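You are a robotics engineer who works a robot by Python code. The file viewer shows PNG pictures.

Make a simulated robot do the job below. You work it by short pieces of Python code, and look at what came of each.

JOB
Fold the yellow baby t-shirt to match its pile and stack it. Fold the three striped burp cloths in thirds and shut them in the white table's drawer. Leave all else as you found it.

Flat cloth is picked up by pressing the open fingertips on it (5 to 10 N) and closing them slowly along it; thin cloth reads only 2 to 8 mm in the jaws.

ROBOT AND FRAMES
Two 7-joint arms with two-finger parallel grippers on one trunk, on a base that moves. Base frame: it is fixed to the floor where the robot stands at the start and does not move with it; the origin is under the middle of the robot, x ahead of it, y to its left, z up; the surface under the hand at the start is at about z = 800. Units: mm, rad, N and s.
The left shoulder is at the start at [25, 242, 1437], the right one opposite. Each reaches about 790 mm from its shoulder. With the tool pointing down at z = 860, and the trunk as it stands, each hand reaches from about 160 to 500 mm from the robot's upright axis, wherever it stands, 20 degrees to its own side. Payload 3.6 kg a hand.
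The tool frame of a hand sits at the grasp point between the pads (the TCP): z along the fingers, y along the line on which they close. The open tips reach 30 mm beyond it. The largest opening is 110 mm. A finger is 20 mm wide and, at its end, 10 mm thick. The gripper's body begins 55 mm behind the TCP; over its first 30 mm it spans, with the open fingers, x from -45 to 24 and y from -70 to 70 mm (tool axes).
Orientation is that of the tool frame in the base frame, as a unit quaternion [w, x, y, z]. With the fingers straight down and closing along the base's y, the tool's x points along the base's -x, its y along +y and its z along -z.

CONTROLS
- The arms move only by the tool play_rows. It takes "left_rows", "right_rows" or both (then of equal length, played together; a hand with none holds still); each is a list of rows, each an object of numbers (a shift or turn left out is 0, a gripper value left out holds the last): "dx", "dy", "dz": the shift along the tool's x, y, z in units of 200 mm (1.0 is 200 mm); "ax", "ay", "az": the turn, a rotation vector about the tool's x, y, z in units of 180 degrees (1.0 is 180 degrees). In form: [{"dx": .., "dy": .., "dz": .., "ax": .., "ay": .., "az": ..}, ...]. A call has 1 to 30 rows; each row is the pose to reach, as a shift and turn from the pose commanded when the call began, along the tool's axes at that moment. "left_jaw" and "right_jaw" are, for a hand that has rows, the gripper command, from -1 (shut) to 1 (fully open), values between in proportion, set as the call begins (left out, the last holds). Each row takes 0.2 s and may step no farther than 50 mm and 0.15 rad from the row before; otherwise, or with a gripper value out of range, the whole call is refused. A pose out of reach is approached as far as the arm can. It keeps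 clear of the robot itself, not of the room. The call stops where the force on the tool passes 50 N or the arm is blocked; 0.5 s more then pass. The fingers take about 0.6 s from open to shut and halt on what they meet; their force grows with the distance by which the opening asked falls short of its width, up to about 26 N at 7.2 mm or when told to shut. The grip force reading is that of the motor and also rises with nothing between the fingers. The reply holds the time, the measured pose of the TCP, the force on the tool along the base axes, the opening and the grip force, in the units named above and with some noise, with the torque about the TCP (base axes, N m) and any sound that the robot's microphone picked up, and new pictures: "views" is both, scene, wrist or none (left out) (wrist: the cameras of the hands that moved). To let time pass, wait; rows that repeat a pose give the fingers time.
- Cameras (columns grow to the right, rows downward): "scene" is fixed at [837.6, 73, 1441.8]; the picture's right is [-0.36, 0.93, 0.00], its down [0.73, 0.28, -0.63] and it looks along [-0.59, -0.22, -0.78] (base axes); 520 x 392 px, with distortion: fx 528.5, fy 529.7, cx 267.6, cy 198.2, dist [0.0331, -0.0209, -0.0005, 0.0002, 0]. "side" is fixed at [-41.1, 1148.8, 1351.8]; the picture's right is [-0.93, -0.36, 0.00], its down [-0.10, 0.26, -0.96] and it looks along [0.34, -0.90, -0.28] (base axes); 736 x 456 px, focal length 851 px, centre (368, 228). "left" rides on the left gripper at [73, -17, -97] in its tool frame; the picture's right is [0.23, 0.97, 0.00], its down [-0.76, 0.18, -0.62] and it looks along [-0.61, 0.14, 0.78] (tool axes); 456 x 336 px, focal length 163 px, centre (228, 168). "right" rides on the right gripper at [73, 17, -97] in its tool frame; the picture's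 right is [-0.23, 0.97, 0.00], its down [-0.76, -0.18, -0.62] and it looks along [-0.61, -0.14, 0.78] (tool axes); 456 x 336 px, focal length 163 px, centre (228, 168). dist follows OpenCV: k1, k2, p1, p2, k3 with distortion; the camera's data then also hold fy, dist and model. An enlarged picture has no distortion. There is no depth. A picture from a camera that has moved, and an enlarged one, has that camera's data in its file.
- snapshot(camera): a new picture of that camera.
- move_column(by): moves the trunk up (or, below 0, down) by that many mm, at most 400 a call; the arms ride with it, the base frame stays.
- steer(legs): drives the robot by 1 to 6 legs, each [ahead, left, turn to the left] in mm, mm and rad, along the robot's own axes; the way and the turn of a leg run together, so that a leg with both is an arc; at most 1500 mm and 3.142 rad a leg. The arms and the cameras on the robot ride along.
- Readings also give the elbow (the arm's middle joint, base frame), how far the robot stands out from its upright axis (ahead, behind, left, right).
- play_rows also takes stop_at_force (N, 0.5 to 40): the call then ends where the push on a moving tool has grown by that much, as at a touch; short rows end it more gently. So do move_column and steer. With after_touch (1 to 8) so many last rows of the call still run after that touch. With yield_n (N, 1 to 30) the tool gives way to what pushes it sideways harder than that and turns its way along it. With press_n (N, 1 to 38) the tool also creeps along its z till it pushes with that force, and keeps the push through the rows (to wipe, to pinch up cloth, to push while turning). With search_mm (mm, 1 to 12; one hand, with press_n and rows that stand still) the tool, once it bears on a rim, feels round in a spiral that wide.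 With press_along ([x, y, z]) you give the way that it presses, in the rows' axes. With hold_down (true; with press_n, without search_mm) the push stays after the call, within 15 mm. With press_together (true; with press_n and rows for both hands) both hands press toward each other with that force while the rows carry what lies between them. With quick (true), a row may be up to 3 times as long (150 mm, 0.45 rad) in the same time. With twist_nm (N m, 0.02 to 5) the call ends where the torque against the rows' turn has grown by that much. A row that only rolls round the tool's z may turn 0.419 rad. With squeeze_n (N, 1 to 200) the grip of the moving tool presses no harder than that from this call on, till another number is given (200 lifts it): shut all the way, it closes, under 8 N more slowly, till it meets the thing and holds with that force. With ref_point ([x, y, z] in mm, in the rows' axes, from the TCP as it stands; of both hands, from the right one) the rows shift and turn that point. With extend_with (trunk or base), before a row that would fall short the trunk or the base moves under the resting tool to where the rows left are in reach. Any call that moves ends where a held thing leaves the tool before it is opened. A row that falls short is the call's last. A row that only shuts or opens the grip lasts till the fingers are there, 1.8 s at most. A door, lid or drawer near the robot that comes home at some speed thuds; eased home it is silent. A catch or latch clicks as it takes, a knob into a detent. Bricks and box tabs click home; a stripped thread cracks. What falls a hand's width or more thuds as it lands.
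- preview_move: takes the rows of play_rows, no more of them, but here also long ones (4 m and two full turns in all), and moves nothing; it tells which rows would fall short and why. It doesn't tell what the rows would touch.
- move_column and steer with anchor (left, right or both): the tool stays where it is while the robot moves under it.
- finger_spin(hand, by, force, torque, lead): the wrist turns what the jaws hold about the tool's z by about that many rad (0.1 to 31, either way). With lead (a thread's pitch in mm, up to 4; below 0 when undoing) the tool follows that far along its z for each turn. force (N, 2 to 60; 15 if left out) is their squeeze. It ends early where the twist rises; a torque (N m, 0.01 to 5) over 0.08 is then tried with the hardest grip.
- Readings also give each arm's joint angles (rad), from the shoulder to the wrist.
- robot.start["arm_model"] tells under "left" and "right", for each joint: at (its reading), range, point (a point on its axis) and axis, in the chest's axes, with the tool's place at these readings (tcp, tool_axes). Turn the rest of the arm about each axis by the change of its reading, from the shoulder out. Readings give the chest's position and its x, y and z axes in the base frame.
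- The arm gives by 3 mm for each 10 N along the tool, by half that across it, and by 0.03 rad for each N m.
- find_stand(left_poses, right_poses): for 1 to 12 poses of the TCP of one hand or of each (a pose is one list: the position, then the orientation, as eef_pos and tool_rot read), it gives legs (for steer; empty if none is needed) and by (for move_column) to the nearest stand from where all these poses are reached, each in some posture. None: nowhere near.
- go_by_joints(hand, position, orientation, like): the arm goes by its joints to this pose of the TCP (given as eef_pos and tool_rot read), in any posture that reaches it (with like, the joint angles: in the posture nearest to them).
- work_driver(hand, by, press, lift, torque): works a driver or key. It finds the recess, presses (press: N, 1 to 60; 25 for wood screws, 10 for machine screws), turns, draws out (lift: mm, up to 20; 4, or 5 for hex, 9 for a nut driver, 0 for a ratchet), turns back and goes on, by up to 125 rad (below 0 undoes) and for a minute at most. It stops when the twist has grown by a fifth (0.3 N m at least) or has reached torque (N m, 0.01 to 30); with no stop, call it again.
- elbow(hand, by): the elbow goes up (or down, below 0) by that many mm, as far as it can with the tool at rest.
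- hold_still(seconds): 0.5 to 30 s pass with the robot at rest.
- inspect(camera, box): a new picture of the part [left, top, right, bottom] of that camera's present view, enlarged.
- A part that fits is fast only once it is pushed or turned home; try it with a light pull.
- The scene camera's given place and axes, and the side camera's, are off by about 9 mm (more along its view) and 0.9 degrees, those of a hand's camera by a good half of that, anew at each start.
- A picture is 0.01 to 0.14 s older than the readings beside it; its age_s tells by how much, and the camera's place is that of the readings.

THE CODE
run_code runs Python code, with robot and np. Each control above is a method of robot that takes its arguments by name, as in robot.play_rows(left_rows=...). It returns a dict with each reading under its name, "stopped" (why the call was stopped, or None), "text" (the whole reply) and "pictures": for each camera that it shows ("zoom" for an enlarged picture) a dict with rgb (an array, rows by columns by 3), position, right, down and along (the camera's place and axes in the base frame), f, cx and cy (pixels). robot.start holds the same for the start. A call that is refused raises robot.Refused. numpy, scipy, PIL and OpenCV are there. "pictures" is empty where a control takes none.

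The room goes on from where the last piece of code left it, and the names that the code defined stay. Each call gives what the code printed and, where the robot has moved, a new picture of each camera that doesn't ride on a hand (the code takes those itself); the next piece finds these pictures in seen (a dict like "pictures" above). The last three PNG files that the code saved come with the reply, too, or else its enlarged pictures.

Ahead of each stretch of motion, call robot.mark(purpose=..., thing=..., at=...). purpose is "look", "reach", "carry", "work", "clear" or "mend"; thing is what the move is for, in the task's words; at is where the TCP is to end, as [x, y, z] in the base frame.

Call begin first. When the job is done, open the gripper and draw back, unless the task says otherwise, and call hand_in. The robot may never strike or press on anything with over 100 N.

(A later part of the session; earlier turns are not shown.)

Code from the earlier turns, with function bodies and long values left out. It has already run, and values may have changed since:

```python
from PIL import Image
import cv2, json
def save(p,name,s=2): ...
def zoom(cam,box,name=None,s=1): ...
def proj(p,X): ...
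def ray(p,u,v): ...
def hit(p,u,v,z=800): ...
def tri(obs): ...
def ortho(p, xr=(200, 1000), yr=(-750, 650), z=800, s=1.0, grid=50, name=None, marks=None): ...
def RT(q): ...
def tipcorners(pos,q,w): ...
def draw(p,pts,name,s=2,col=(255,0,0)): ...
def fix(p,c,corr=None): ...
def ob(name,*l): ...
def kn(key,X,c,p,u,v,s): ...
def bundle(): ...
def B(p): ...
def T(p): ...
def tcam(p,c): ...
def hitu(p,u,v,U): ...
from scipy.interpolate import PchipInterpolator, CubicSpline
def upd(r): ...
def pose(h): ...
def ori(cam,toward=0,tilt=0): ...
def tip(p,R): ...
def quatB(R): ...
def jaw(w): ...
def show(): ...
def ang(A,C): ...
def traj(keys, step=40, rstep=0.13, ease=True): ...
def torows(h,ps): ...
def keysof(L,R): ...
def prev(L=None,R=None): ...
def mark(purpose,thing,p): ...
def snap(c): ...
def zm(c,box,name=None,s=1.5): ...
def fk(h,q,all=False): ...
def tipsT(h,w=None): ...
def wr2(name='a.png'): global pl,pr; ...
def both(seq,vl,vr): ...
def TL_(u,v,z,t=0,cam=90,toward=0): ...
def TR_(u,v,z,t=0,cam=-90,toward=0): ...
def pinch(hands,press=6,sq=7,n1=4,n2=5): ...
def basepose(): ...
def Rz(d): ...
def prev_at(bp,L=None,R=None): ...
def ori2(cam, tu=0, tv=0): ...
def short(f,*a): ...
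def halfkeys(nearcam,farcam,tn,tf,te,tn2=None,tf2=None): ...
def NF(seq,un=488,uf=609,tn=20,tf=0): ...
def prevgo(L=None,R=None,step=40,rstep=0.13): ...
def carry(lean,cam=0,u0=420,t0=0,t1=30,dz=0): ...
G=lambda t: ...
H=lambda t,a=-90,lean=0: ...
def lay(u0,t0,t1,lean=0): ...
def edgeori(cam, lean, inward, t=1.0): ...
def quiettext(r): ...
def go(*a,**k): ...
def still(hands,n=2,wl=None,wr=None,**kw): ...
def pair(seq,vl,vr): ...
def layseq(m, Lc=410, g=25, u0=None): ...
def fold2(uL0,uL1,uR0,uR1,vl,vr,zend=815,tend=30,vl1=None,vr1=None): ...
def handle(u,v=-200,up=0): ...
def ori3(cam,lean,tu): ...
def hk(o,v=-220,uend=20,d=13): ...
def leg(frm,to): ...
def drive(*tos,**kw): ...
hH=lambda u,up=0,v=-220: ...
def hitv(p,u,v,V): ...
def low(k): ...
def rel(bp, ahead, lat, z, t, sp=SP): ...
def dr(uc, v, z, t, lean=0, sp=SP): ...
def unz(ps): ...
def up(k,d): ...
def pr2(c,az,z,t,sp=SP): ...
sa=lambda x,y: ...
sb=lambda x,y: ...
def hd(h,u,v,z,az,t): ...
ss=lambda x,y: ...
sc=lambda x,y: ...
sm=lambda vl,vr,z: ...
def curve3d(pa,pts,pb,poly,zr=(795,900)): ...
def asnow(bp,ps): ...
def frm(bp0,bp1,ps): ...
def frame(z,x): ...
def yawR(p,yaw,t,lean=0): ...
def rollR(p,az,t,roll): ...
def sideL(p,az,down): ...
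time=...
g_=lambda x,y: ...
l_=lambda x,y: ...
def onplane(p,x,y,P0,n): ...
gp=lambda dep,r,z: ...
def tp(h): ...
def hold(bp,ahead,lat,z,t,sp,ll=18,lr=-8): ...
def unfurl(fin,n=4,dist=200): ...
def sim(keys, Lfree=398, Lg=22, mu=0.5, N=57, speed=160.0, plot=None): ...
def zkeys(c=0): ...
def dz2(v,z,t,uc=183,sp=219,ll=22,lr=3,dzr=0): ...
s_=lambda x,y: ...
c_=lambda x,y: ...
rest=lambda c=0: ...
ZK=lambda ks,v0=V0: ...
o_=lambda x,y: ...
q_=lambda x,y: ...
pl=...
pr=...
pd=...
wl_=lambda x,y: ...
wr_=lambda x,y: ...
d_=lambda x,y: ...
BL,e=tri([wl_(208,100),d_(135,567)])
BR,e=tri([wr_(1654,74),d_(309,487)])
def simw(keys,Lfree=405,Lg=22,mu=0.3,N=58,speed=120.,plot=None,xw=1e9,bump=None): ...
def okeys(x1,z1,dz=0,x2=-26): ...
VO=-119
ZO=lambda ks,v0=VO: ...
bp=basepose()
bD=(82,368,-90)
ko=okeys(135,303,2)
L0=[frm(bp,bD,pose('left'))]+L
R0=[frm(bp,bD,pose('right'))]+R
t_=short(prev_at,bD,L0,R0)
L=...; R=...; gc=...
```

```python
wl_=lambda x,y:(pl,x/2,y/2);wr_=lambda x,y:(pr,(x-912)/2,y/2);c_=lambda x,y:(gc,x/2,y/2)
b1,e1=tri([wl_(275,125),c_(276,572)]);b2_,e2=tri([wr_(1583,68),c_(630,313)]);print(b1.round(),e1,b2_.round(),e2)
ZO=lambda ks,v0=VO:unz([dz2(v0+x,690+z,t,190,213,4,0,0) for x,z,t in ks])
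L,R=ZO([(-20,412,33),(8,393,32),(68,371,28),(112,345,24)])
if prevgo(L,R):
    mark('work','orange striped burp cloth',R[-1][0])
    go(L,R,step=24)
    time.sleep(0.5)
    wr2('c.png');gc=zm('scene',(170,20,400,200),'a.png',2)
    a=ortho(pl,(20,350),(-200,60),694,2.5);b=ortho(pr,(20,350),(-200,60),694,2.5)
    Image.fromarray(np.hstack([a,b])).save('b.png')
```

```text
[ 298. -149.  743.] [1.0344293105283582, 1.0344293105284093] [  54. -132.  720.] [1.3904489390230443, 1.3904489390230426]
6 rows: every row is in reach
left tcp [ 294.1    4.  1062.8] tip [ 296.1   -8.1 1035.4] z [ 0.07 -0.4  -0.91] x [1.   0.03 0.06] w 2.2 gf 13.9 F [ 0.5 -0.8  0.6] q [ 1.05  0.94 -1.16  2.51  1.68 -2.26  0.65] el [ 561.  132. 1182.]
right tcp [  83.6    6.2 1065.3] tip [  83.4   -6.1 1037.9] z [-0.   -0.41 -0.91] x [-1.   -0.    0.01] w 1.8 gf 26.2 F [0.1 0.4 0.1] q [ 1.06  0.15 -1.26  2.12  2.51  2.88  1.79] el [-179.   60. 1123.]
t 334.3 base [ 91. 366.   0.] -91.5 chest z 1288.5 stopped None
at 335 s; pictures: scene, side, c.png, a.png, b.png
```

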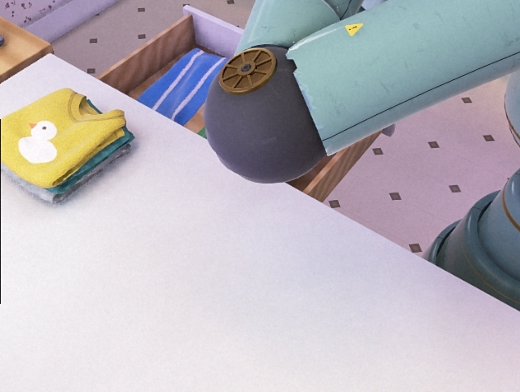

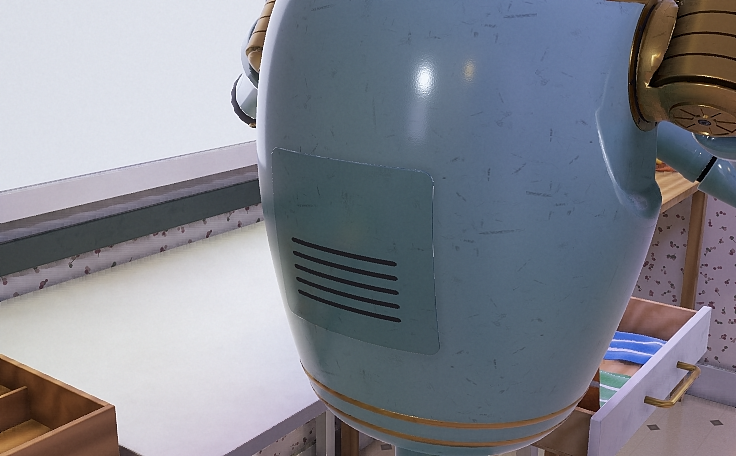

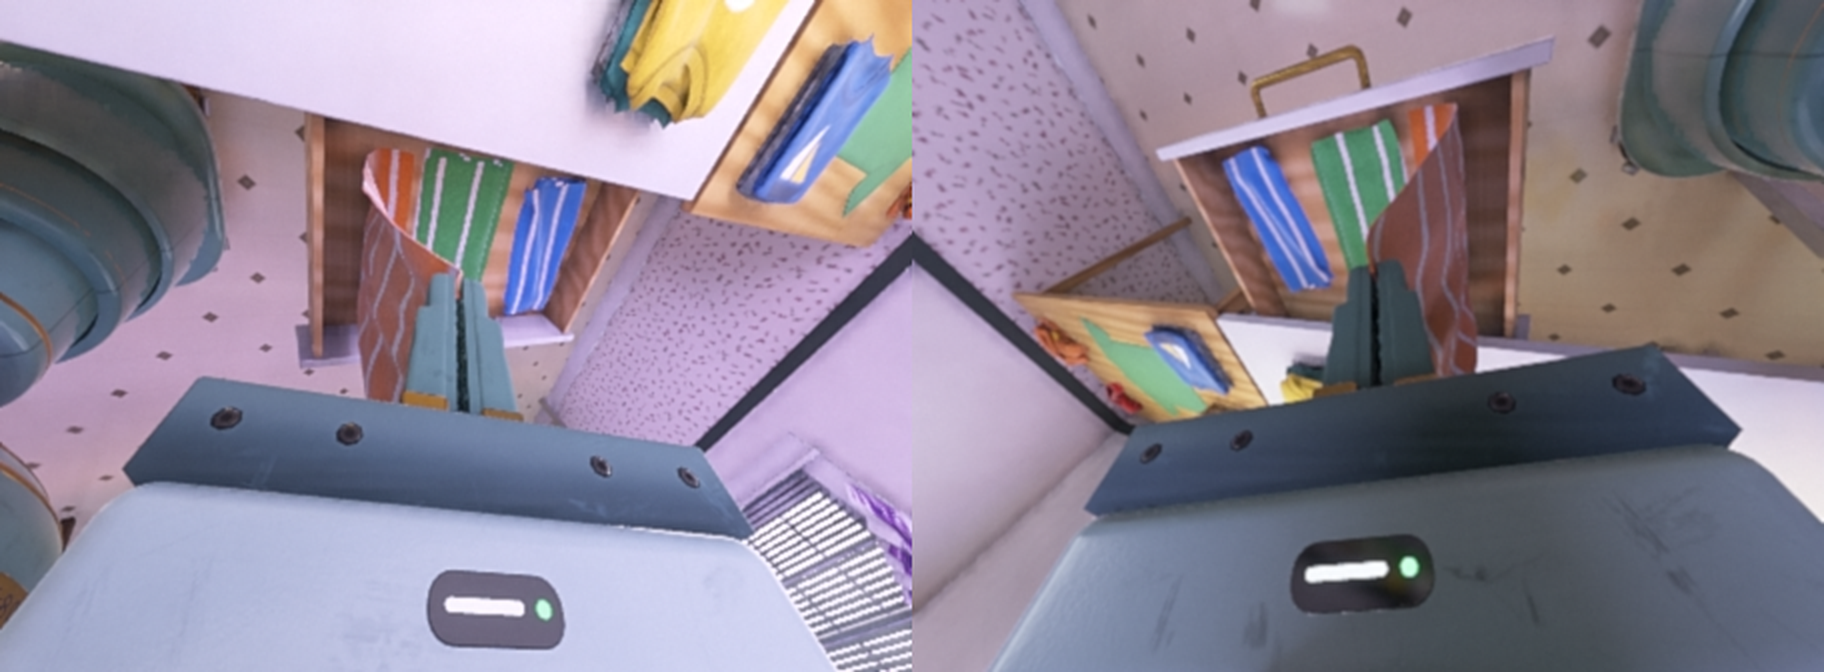

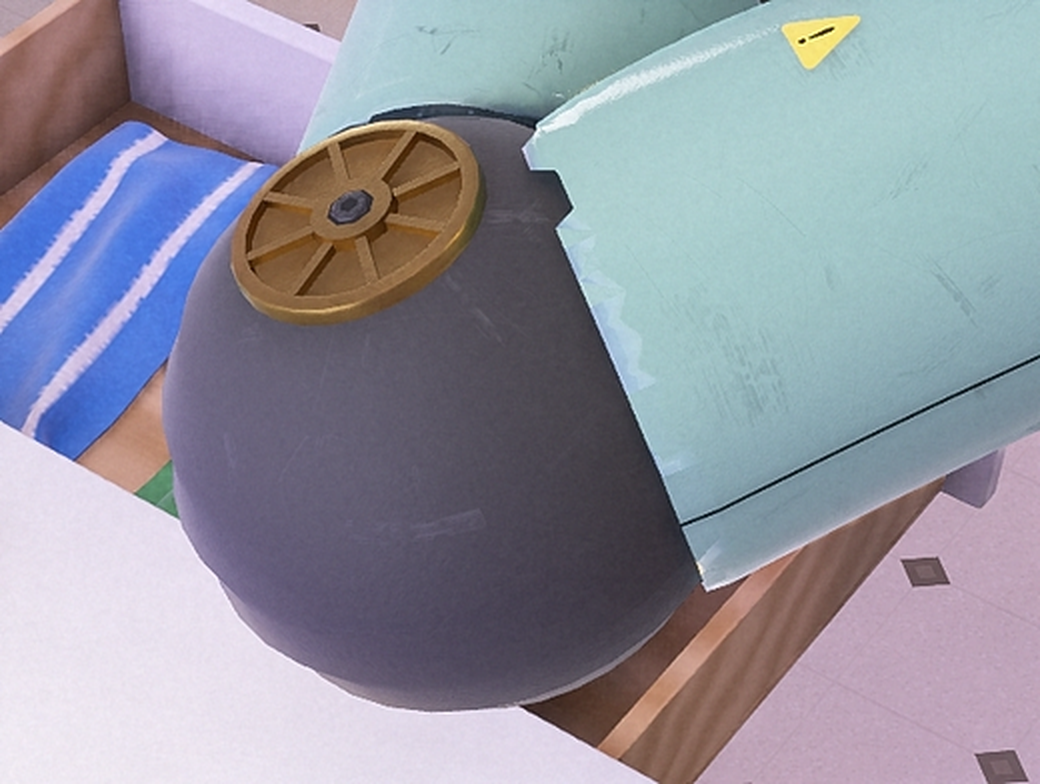

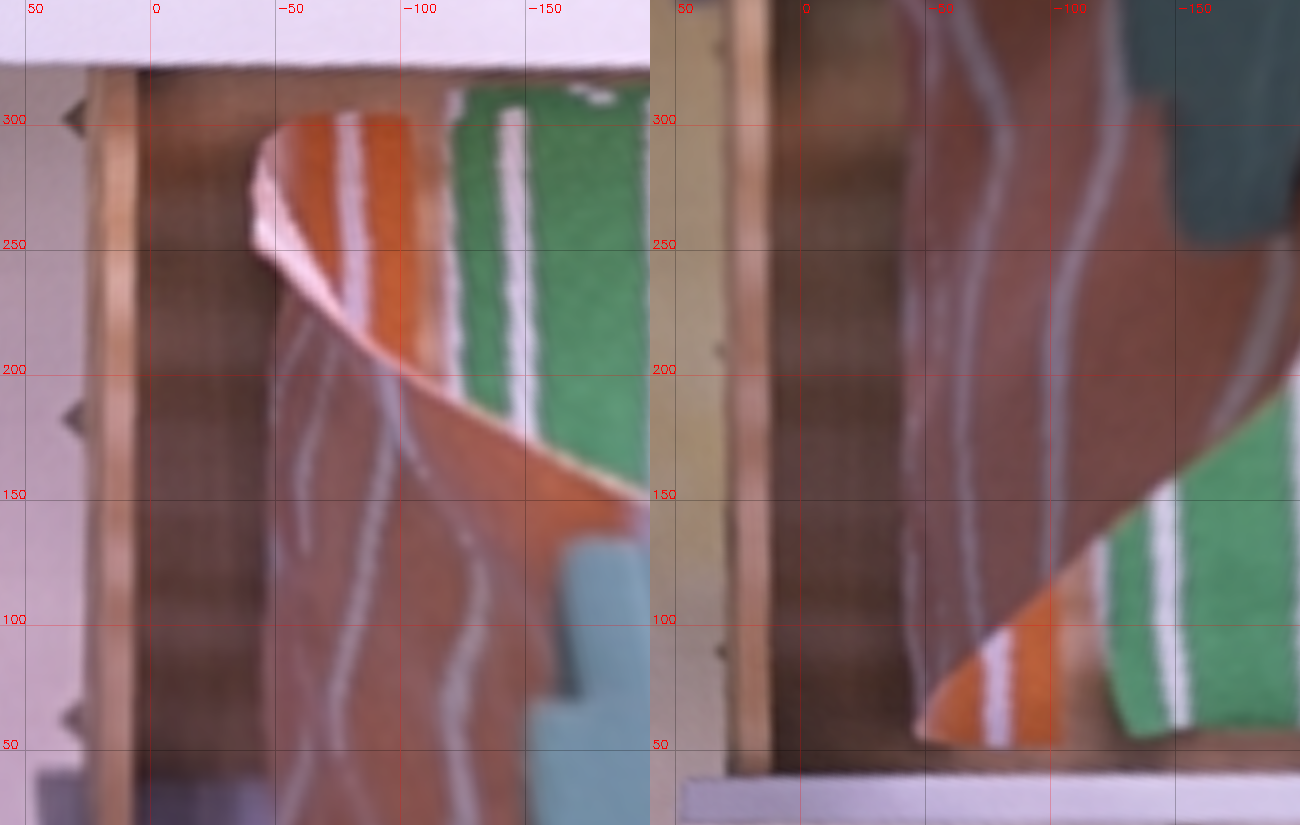

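```python
f1=[(-20,412,33),(8,393,32),(68,371,28),(112,345,24)]
for mu in(0.25,0.3,0.4):print(mu,simw(f1,Lfree=392,mu=mu)[0])
f1s=[(x+10,z,t) for x,z,t in f1[:3]]+[f1[3]]
def rest2(x1,z1,z2,x2=-26):
    return [(x1,z1+25,18),(x1,z1,15),(x1-18,z1-24,13),(62,z2+44,11),(12,z2,8),(x2+4,z2-34,8),(x2,z2-46,8),(x2+14,z2-62,9),(47,84,10),(93,53,8),(110,30,5)]
for x1,z1,z2 in[(130,280,170),(130,270,166),(125,285,174),(135,275,172)]:
    print(x1,z1,z2,[simw(f1s+rest2(x1,z1,z2),Lfree=392,xw=134,mu=mu)[:2] for mu in(0.3,0.45)])
print(simw(f1s,Lfree=392,mu=0.3)[0],simw(f1s,Lfree=392,mu=0.45)[0])
L,R=ZO(rest2(130,278,170));prevgo(L,R,step=26)
```

```text
0.25 edge 29
0.3 edge 26
0.4 edge 21
130 280 170 [('edge -17', [(137, 116), (261, 7)]), ('edge -5', [(130, 123), (261, 8)])]
130 270 166 [('edge -24', [(144, 115), (268, 9)]), ('edge -6', [(137, 125), (268, 9)])]
125 285 174 [('edge -11', [(130, 117), (261, 5)]), ('edge -3', [(130, 123), (261, 6)])]
135 275 172 [('edge -22', [(144, 113), (261, 6)]), ('edge -1', [(130, 125), (261, 7)])]
edge 25 edge 18
19 rows: every row is in reach
at 335 s; pictures: scene, side
```

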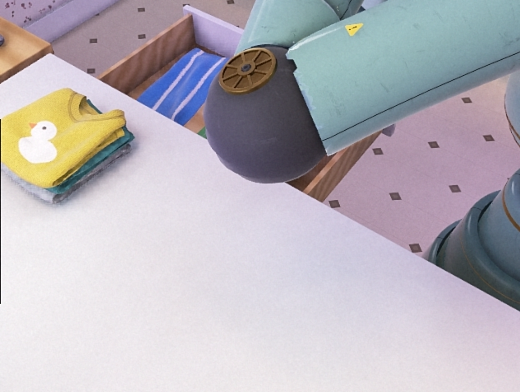

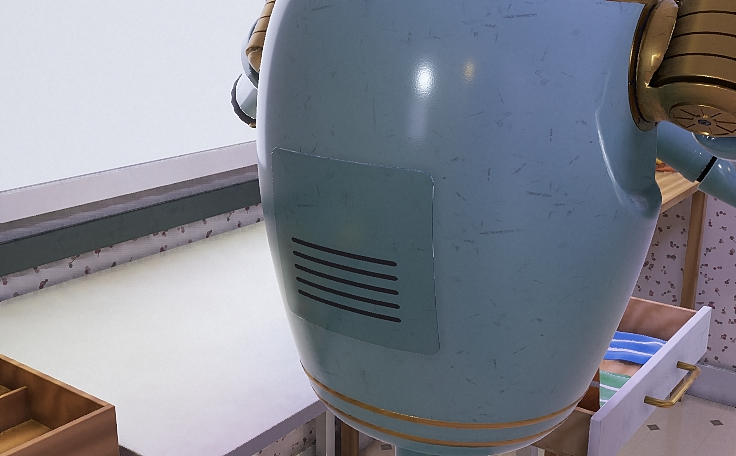

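```python
ZO=lambda ks,v0=VO:unz([dz2(v0+x,690+z,t,186,213,4,0,0) for x,z,t in ks])
L,R=ZO([(128,305,16),(129,279,13),(111,254,12),(62,214,11),(12,171,8),(-22,137,8)])
if prevgo(L,R):
    go(L,R,step=24)
    time.sleep(0.3)
    wr2('c.png');gc=zm('scene',(170,20,400,200),'a.png',2)
    a=ortho(pl,(20,350),(-200,60),696,2.5);b=ortho(pr,(20,350),(-200,60),696,2.5)
    Image.fromarray(np.hstack([a,b])).save('b.png')
```

```text
8 rows: every row is in reach
left tcp [ 290.4 -135.5  856.8] tip [ 292.5 -139.7  827.2] z [ 0.07 -0.14 -0.99] x [1.   0.01 0.07] w 2.2 gf 13.4 F [-0.  -0.2  0.4] q [ 0.84  0.55 -1.11  1.44  1.28 -1.69 -0.24] el [ 463.  107. 1095.]
right tcp [  80.1 -136.2  857.9] tip [  80.  -140.2  828.2] z [-0.   -0.14 -0.99] x [-1.  0.  0.] w 1.8 gf 26.1 F [0.1 0.1 0. ] q [ 0.66 -0.24 -0.54  1.02  2.59  1.86  1.54] el [ -70.  137. 1053.]
t 338.4 base [ 91. 366.   0.] -91.5 chest z 1289.1 stopped None
at 339 s; pictures: scene, side, c.png, a.png, b.png
```

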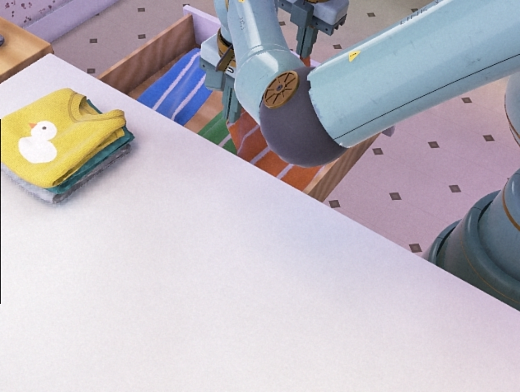

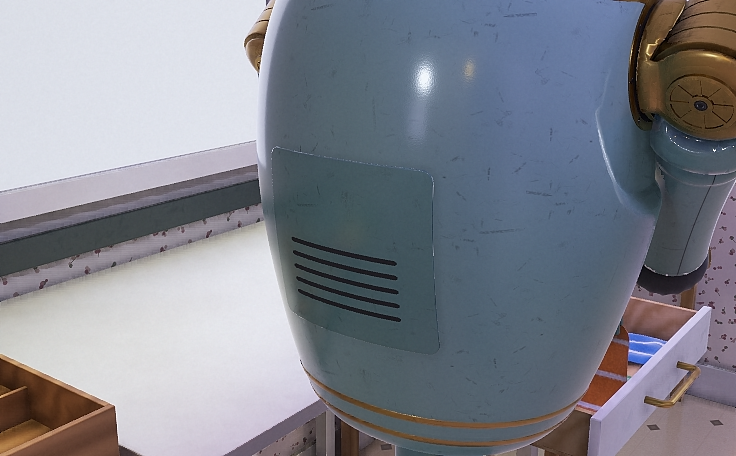

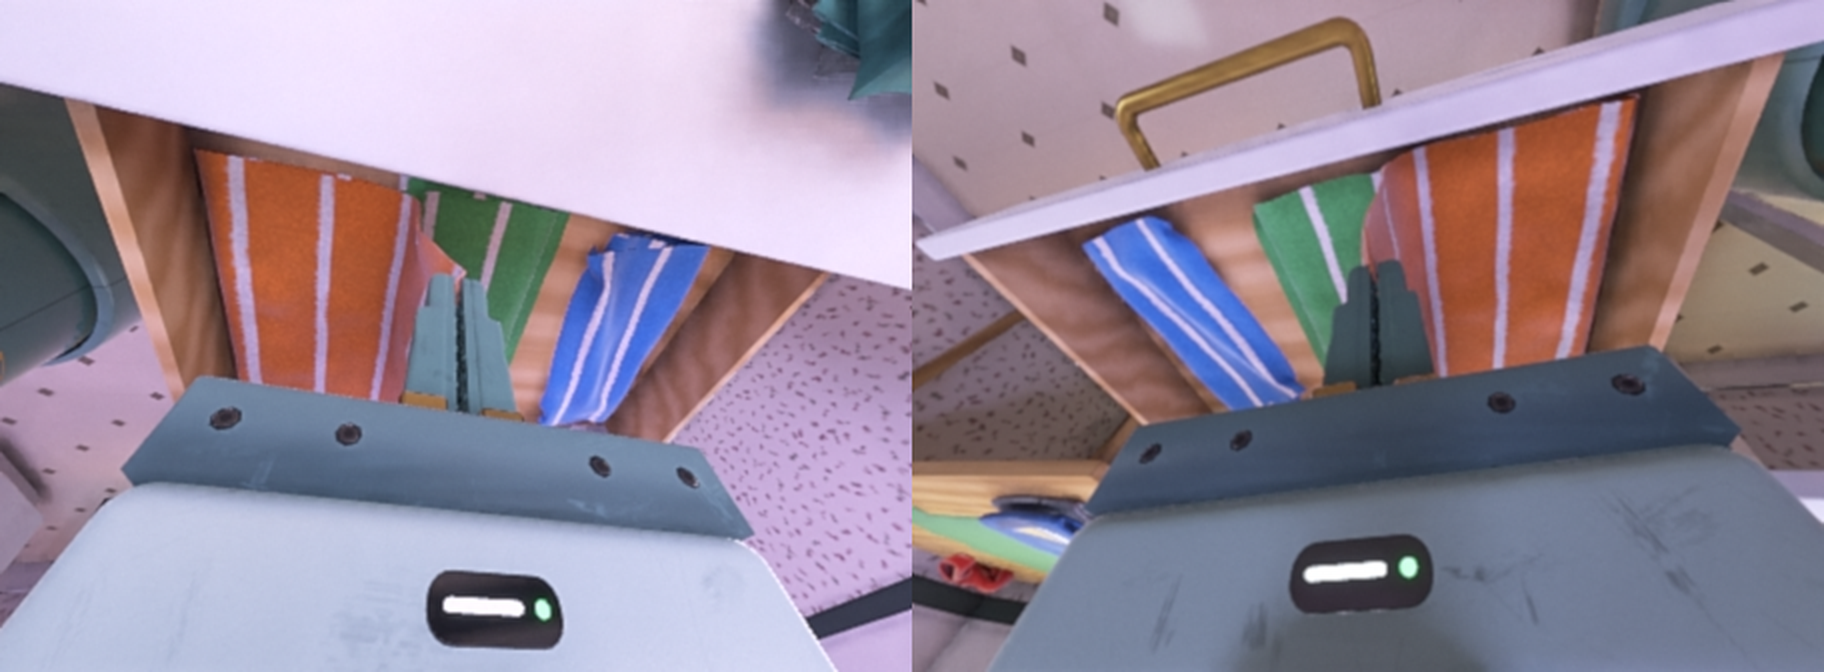

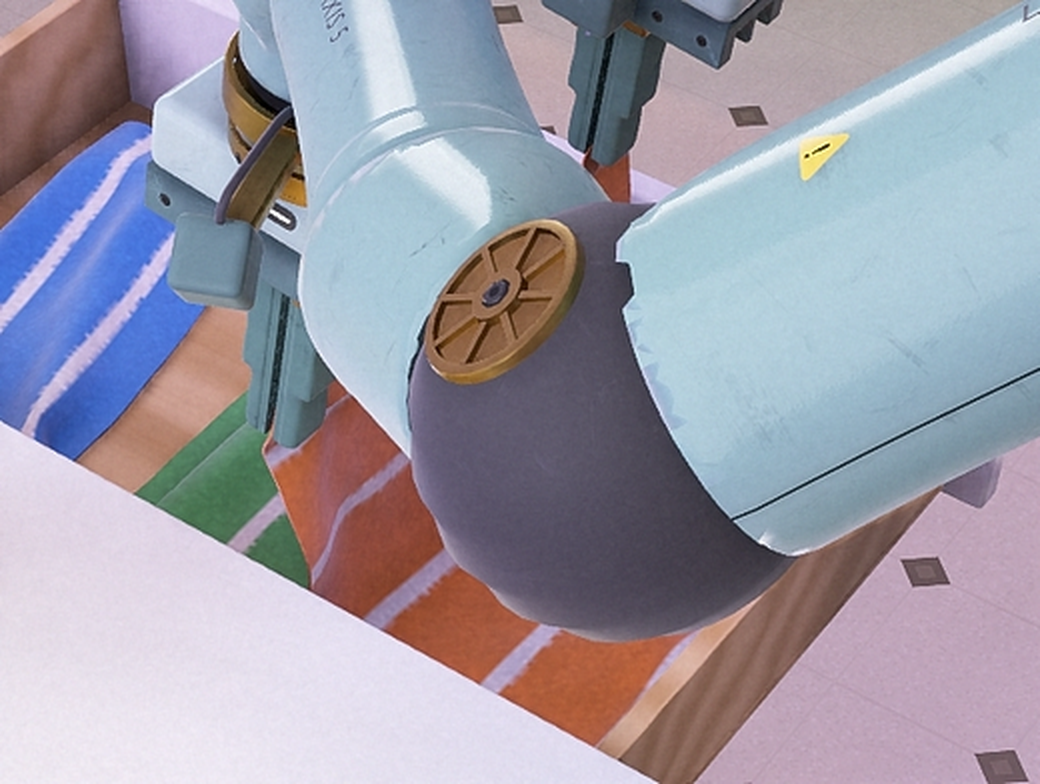

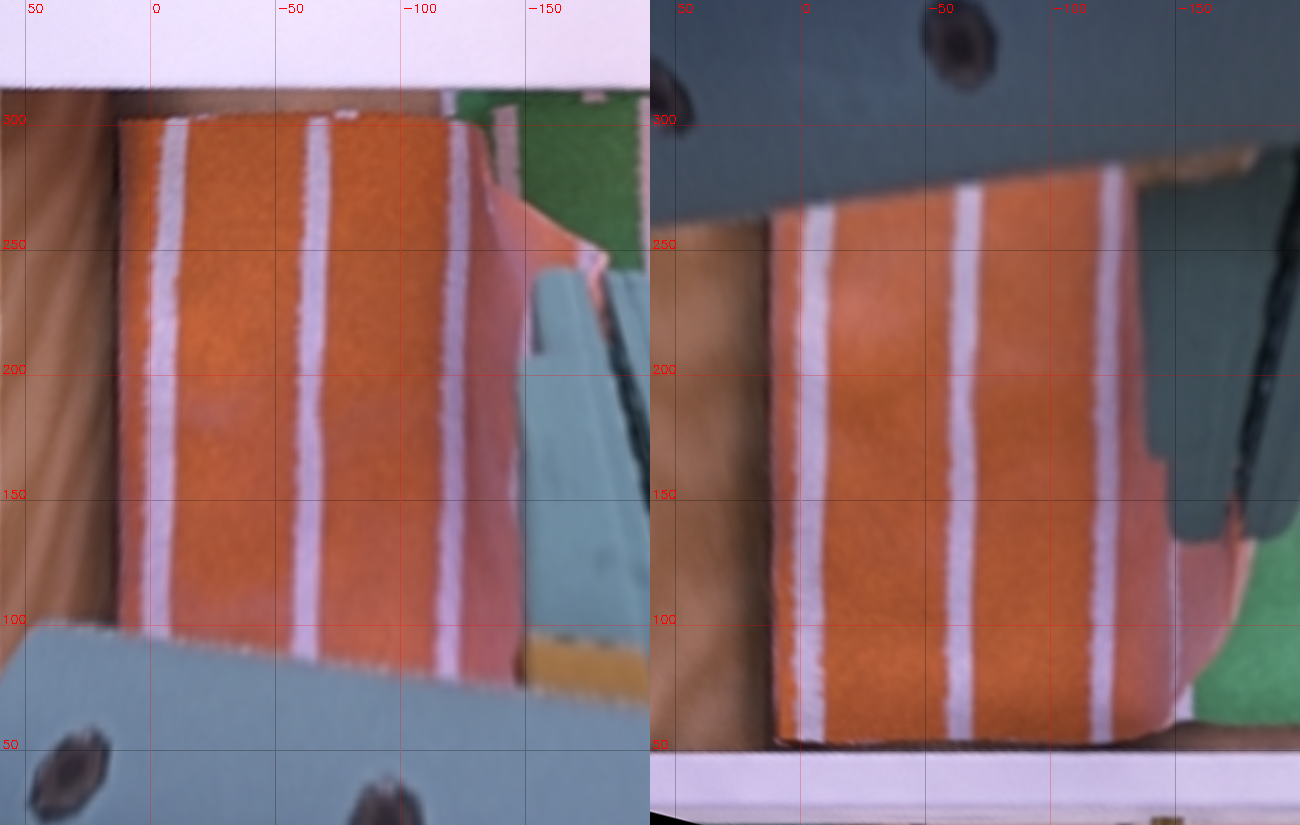

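```python
L,R=ZO([(-27,125,8),(-13,108,9),(45,83,10),(90,53,6),(107,29,2)])
if prevgo(L,R):
    go(L,R,step=[14,18,26,24,16])
    time.sleep(0.3)
    wr2('c.png');gc=zm('scene',(170,20,400,200),'a.png',2)
    a=ortho(pl,(20,350),(-200,60),702,2.5);b=ortho(pr,(20,350),(-200,60),702,2.5)
    Image.fromarray(np.hstack([a,b])).save('b.png')
```

```text
6 rows: every row is in reach
left tcp [289.7 -11.5 748.8] tip [291.8 -12.6 718.9] z [ 0.07 -0.04 -1.  ] x [1.   0.   0.07] w 2.2 gf 13.3 F [0.  0.  0.2] q [ 0.57  0.6  -1.21  1.52  1.09 -1.51 -0.17] el [ 478.  169. 1054.]
right tcp [ 78.3 -10.7 750.5] tip [ 78.4 -11.7 720.5] z [ 0.   -0.03 -1.  ] x [-1. -0. -0.] w 1.8 gf 26.3 F [0.2 0.3 0.2] q [ 0.36 -0.12 -0.73  1.17  2.7   1.73  1.74] el [-101.  216.  999.]
t 340.9 base [ 91. 366.   0.] -91.5 chest z 1289.0 stopped None
at 341 s; pictures: scene, side, c.png, a.png, b.png
```

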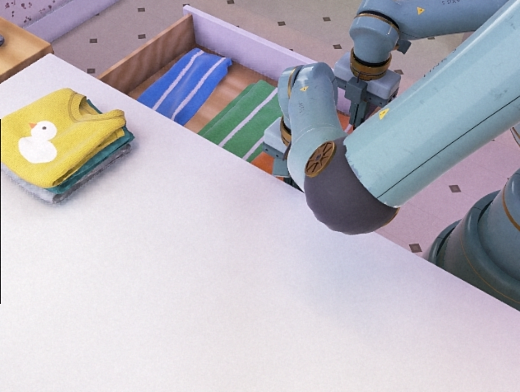

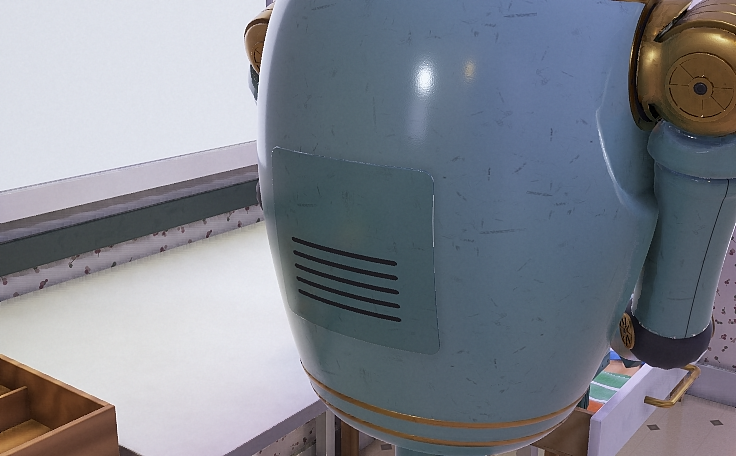

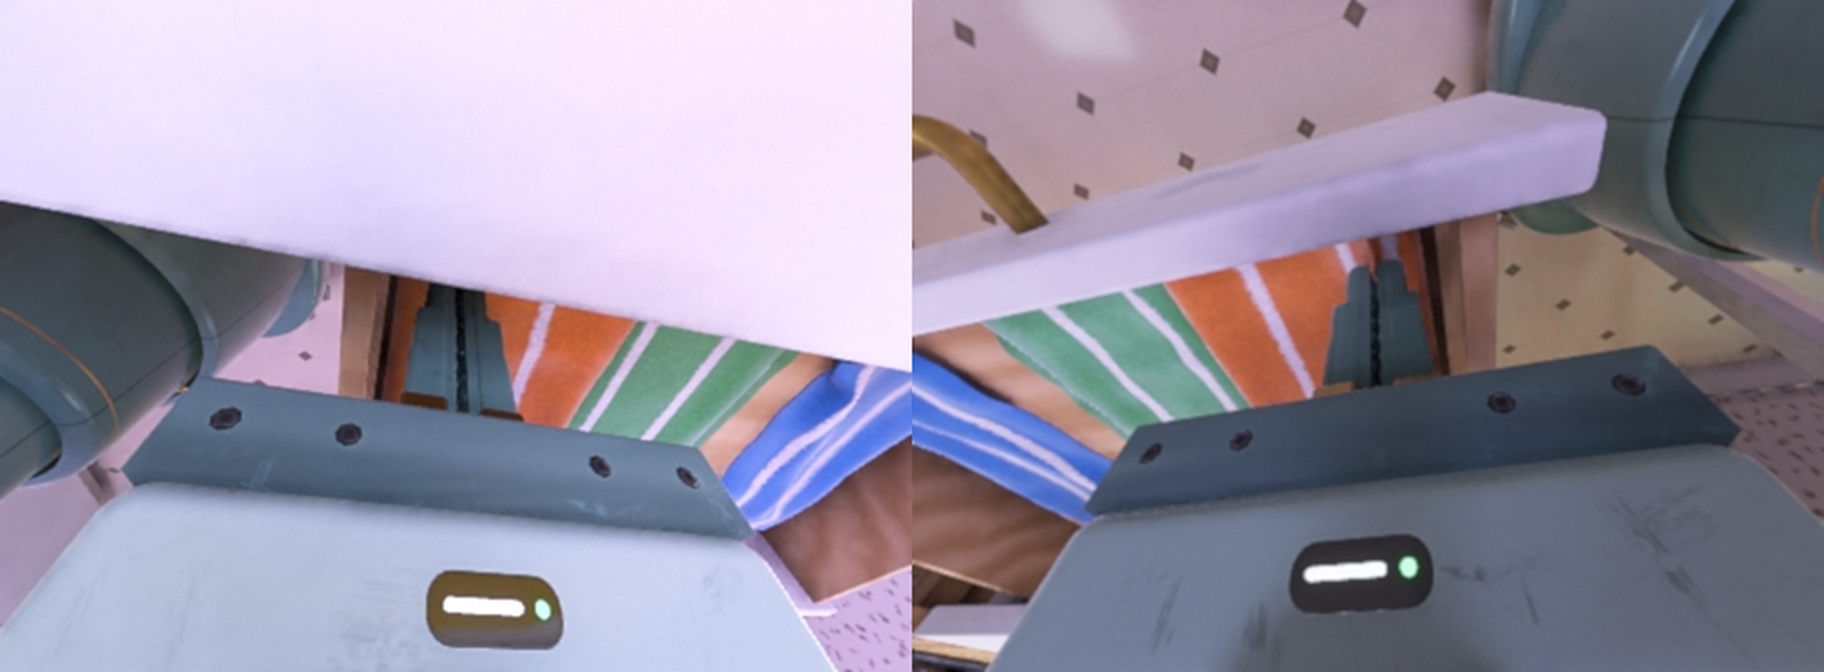

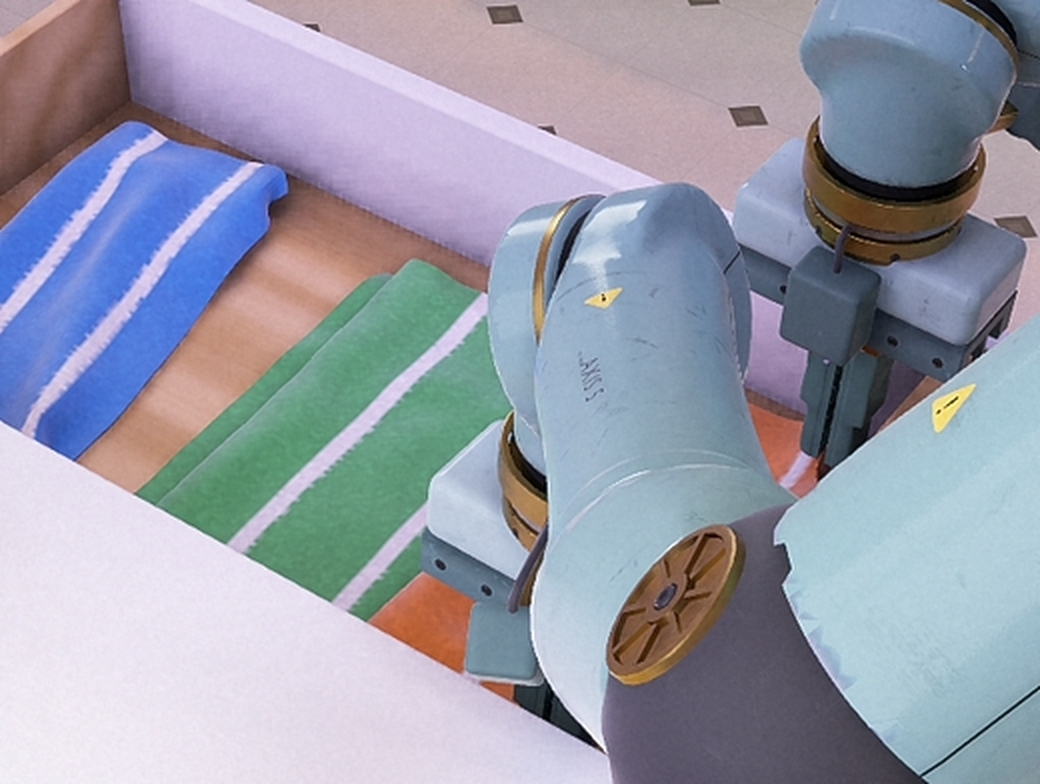

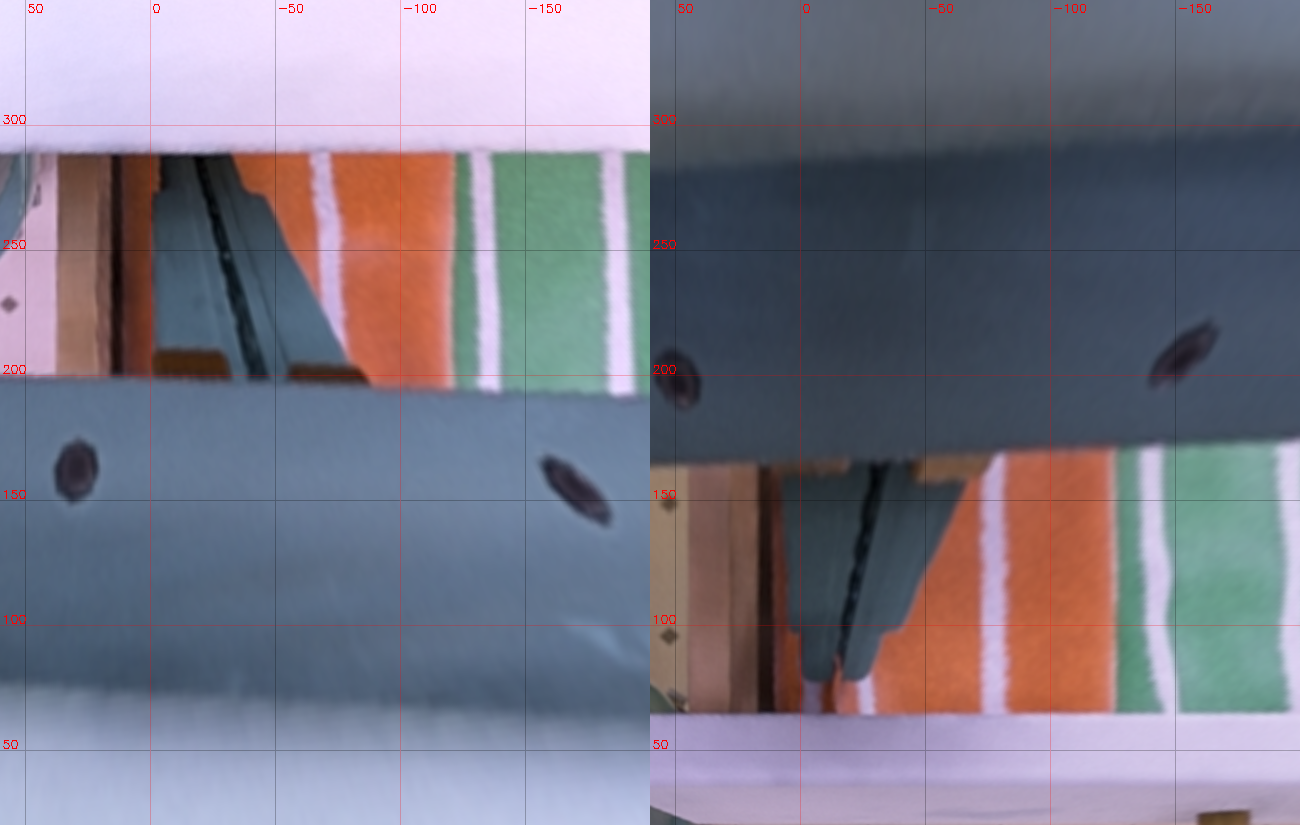

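```python
L,R=ZO([(107,44,2),(100,95,4),(70,150,8)])
if prevgo(L,R):
    mark('clear','orange striped burp cloth',R[-1][0])
    go(L,R,wl=13,wr=13,step=[12,25,35])
    time.sleep(0.3)
    wr2('c.png')
    a=ortho(pl,(20,350),(-480,40),702,1.7);b=ortho(pr,(20,350),(-480,40),702,1.7)
    Image.fromarray(np.hstack([a,b])).save('b.png')
    zm('left',(130,50,400,230),'a.png',2.4)
```

```text
5 rows: every row is in reach
left tcp [290.8 -44.7 870.3] tip [292.9 -48.9 840.7] z [ 0.07 -0.14 -0.99] x [1.   0.01 0.07] w 13.0 gf 0.1 F [ 0.5 -0.3  0.3] q [ 0.71  0.72 -1.14  1.86  1.28 -1.81  0.04] el [ 511.  149. 1094.]
right tcp [ 80.1 -45.2 873. ] tip [ 80.1 -49.3 843.3] z [ 0.   -0.14 -0.99] x [-1. -0. -0.] w 13.0 gf 0.1 F [-0.2  0.4  0. ] q [ 0.44 -0.09 -0.74  1.52  2.47  2.18  1.54] el [-111.  192. 1008.]
t 342.7 base [ 91. 366.   0.] -91.5 chest z 1289.2 stopped None
at 343 s; pictures: scene, side, c.png, b.png, a.png
```

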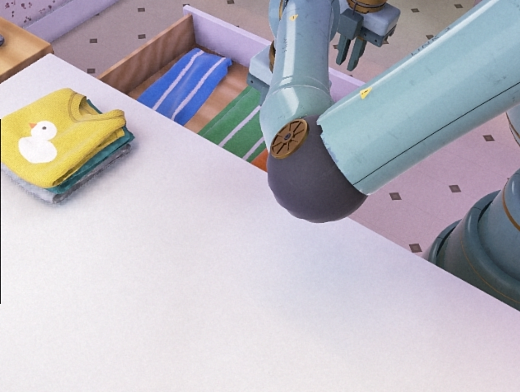

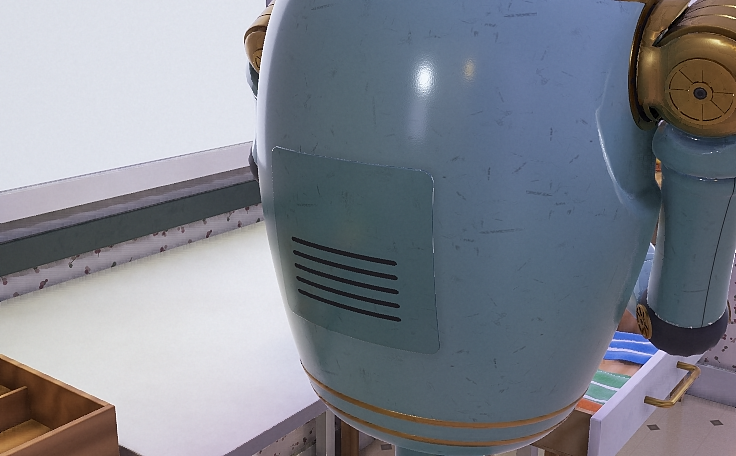

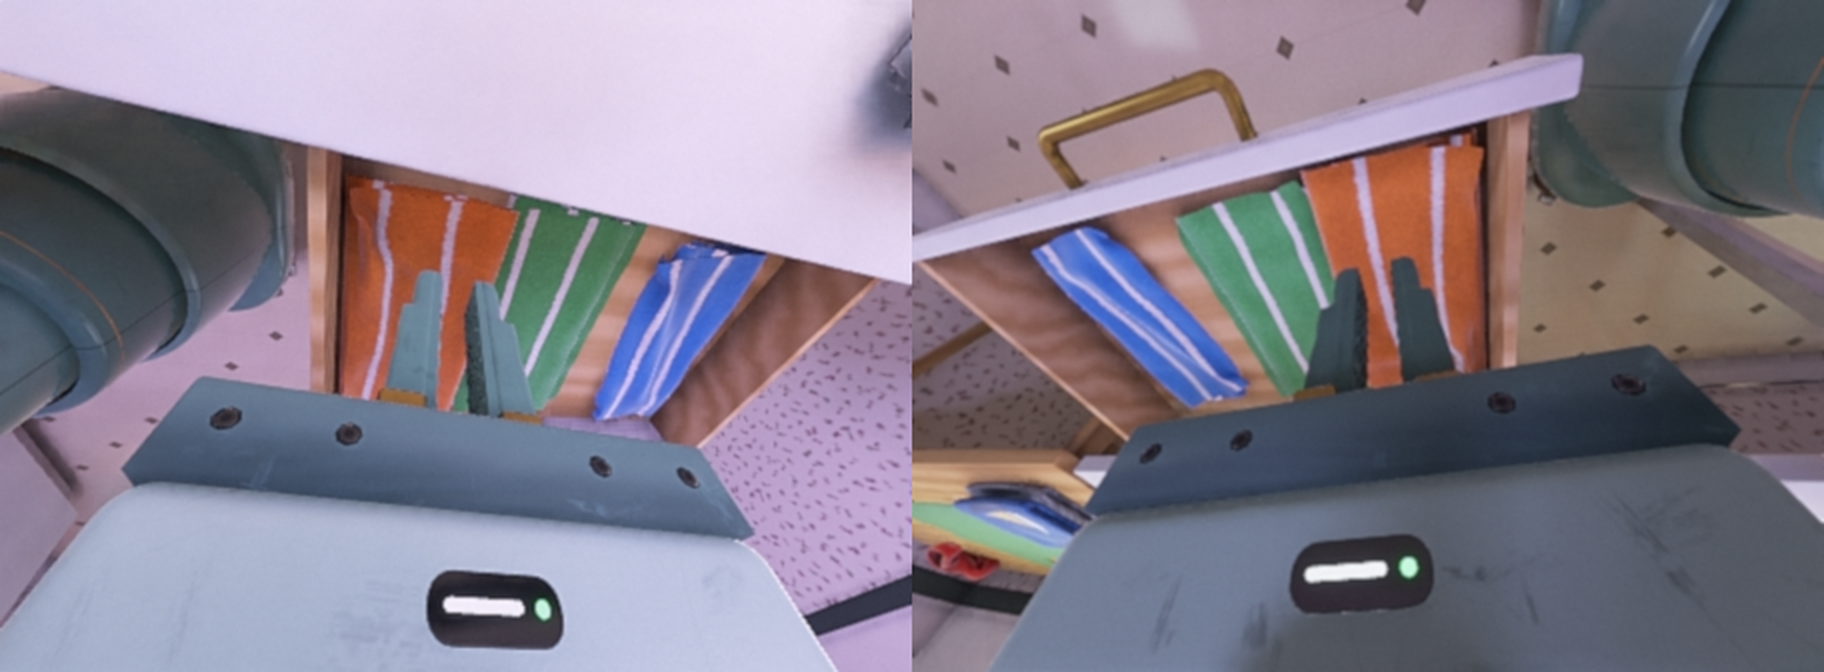

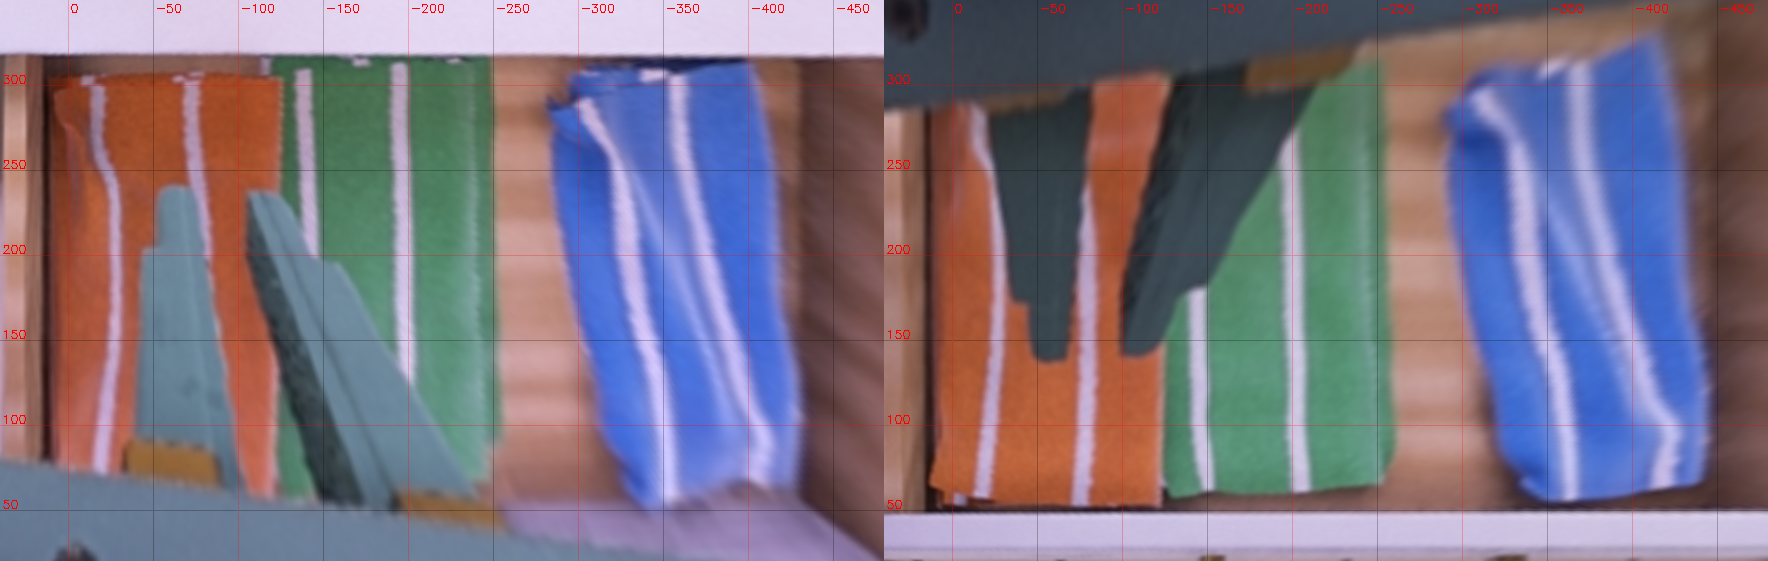

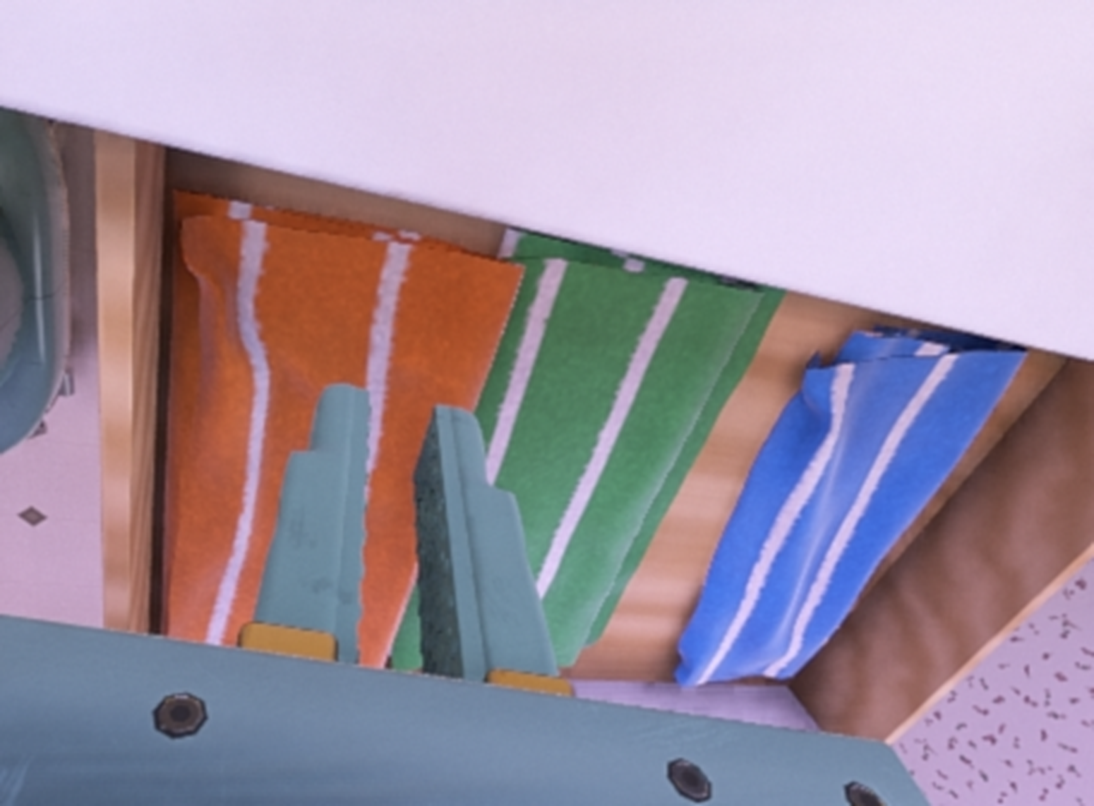

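```python
show()
bc=zm('scene',(125,35,245,135),'a.png',2.2);br=zm('right',(45,100,185,215),'b.png',2.4);bl=zm('left',(280,105,400,220),'c.png',2.4)
```

```text
left tcp [290.8 -44.7 870.3] tip [292.9 -48.9 840.7] z [ 0.07 -0.14 -0.99] x [1.   0.01 0.07] w 13.0 gf 0.1 F [ 0.5 -0.3  0.3] q [ 0.71  0.72 -1.14  1.86  1.28 -1.81  0.04] el [ 511.  149. 1094.]
right tcp [ 80.1 -45.2 873. ] tip [ 80.1 -49.3 843.3] z [ 0.   -0.14 -0.99] x [-1. -0. -0.] w 13.0 gf 0.1 F [-0.2  0.4  0. ] q [ 0.44 -0.09 -0.74  1.52  2.47  2.18  1.54] el [-111.  192. 1008.]
t 342.7 base [ 91. 366.   0.] -91.5 chest z 1289.2 stopped None
at 343 s; pictures: a.png, b.png, c.png
```

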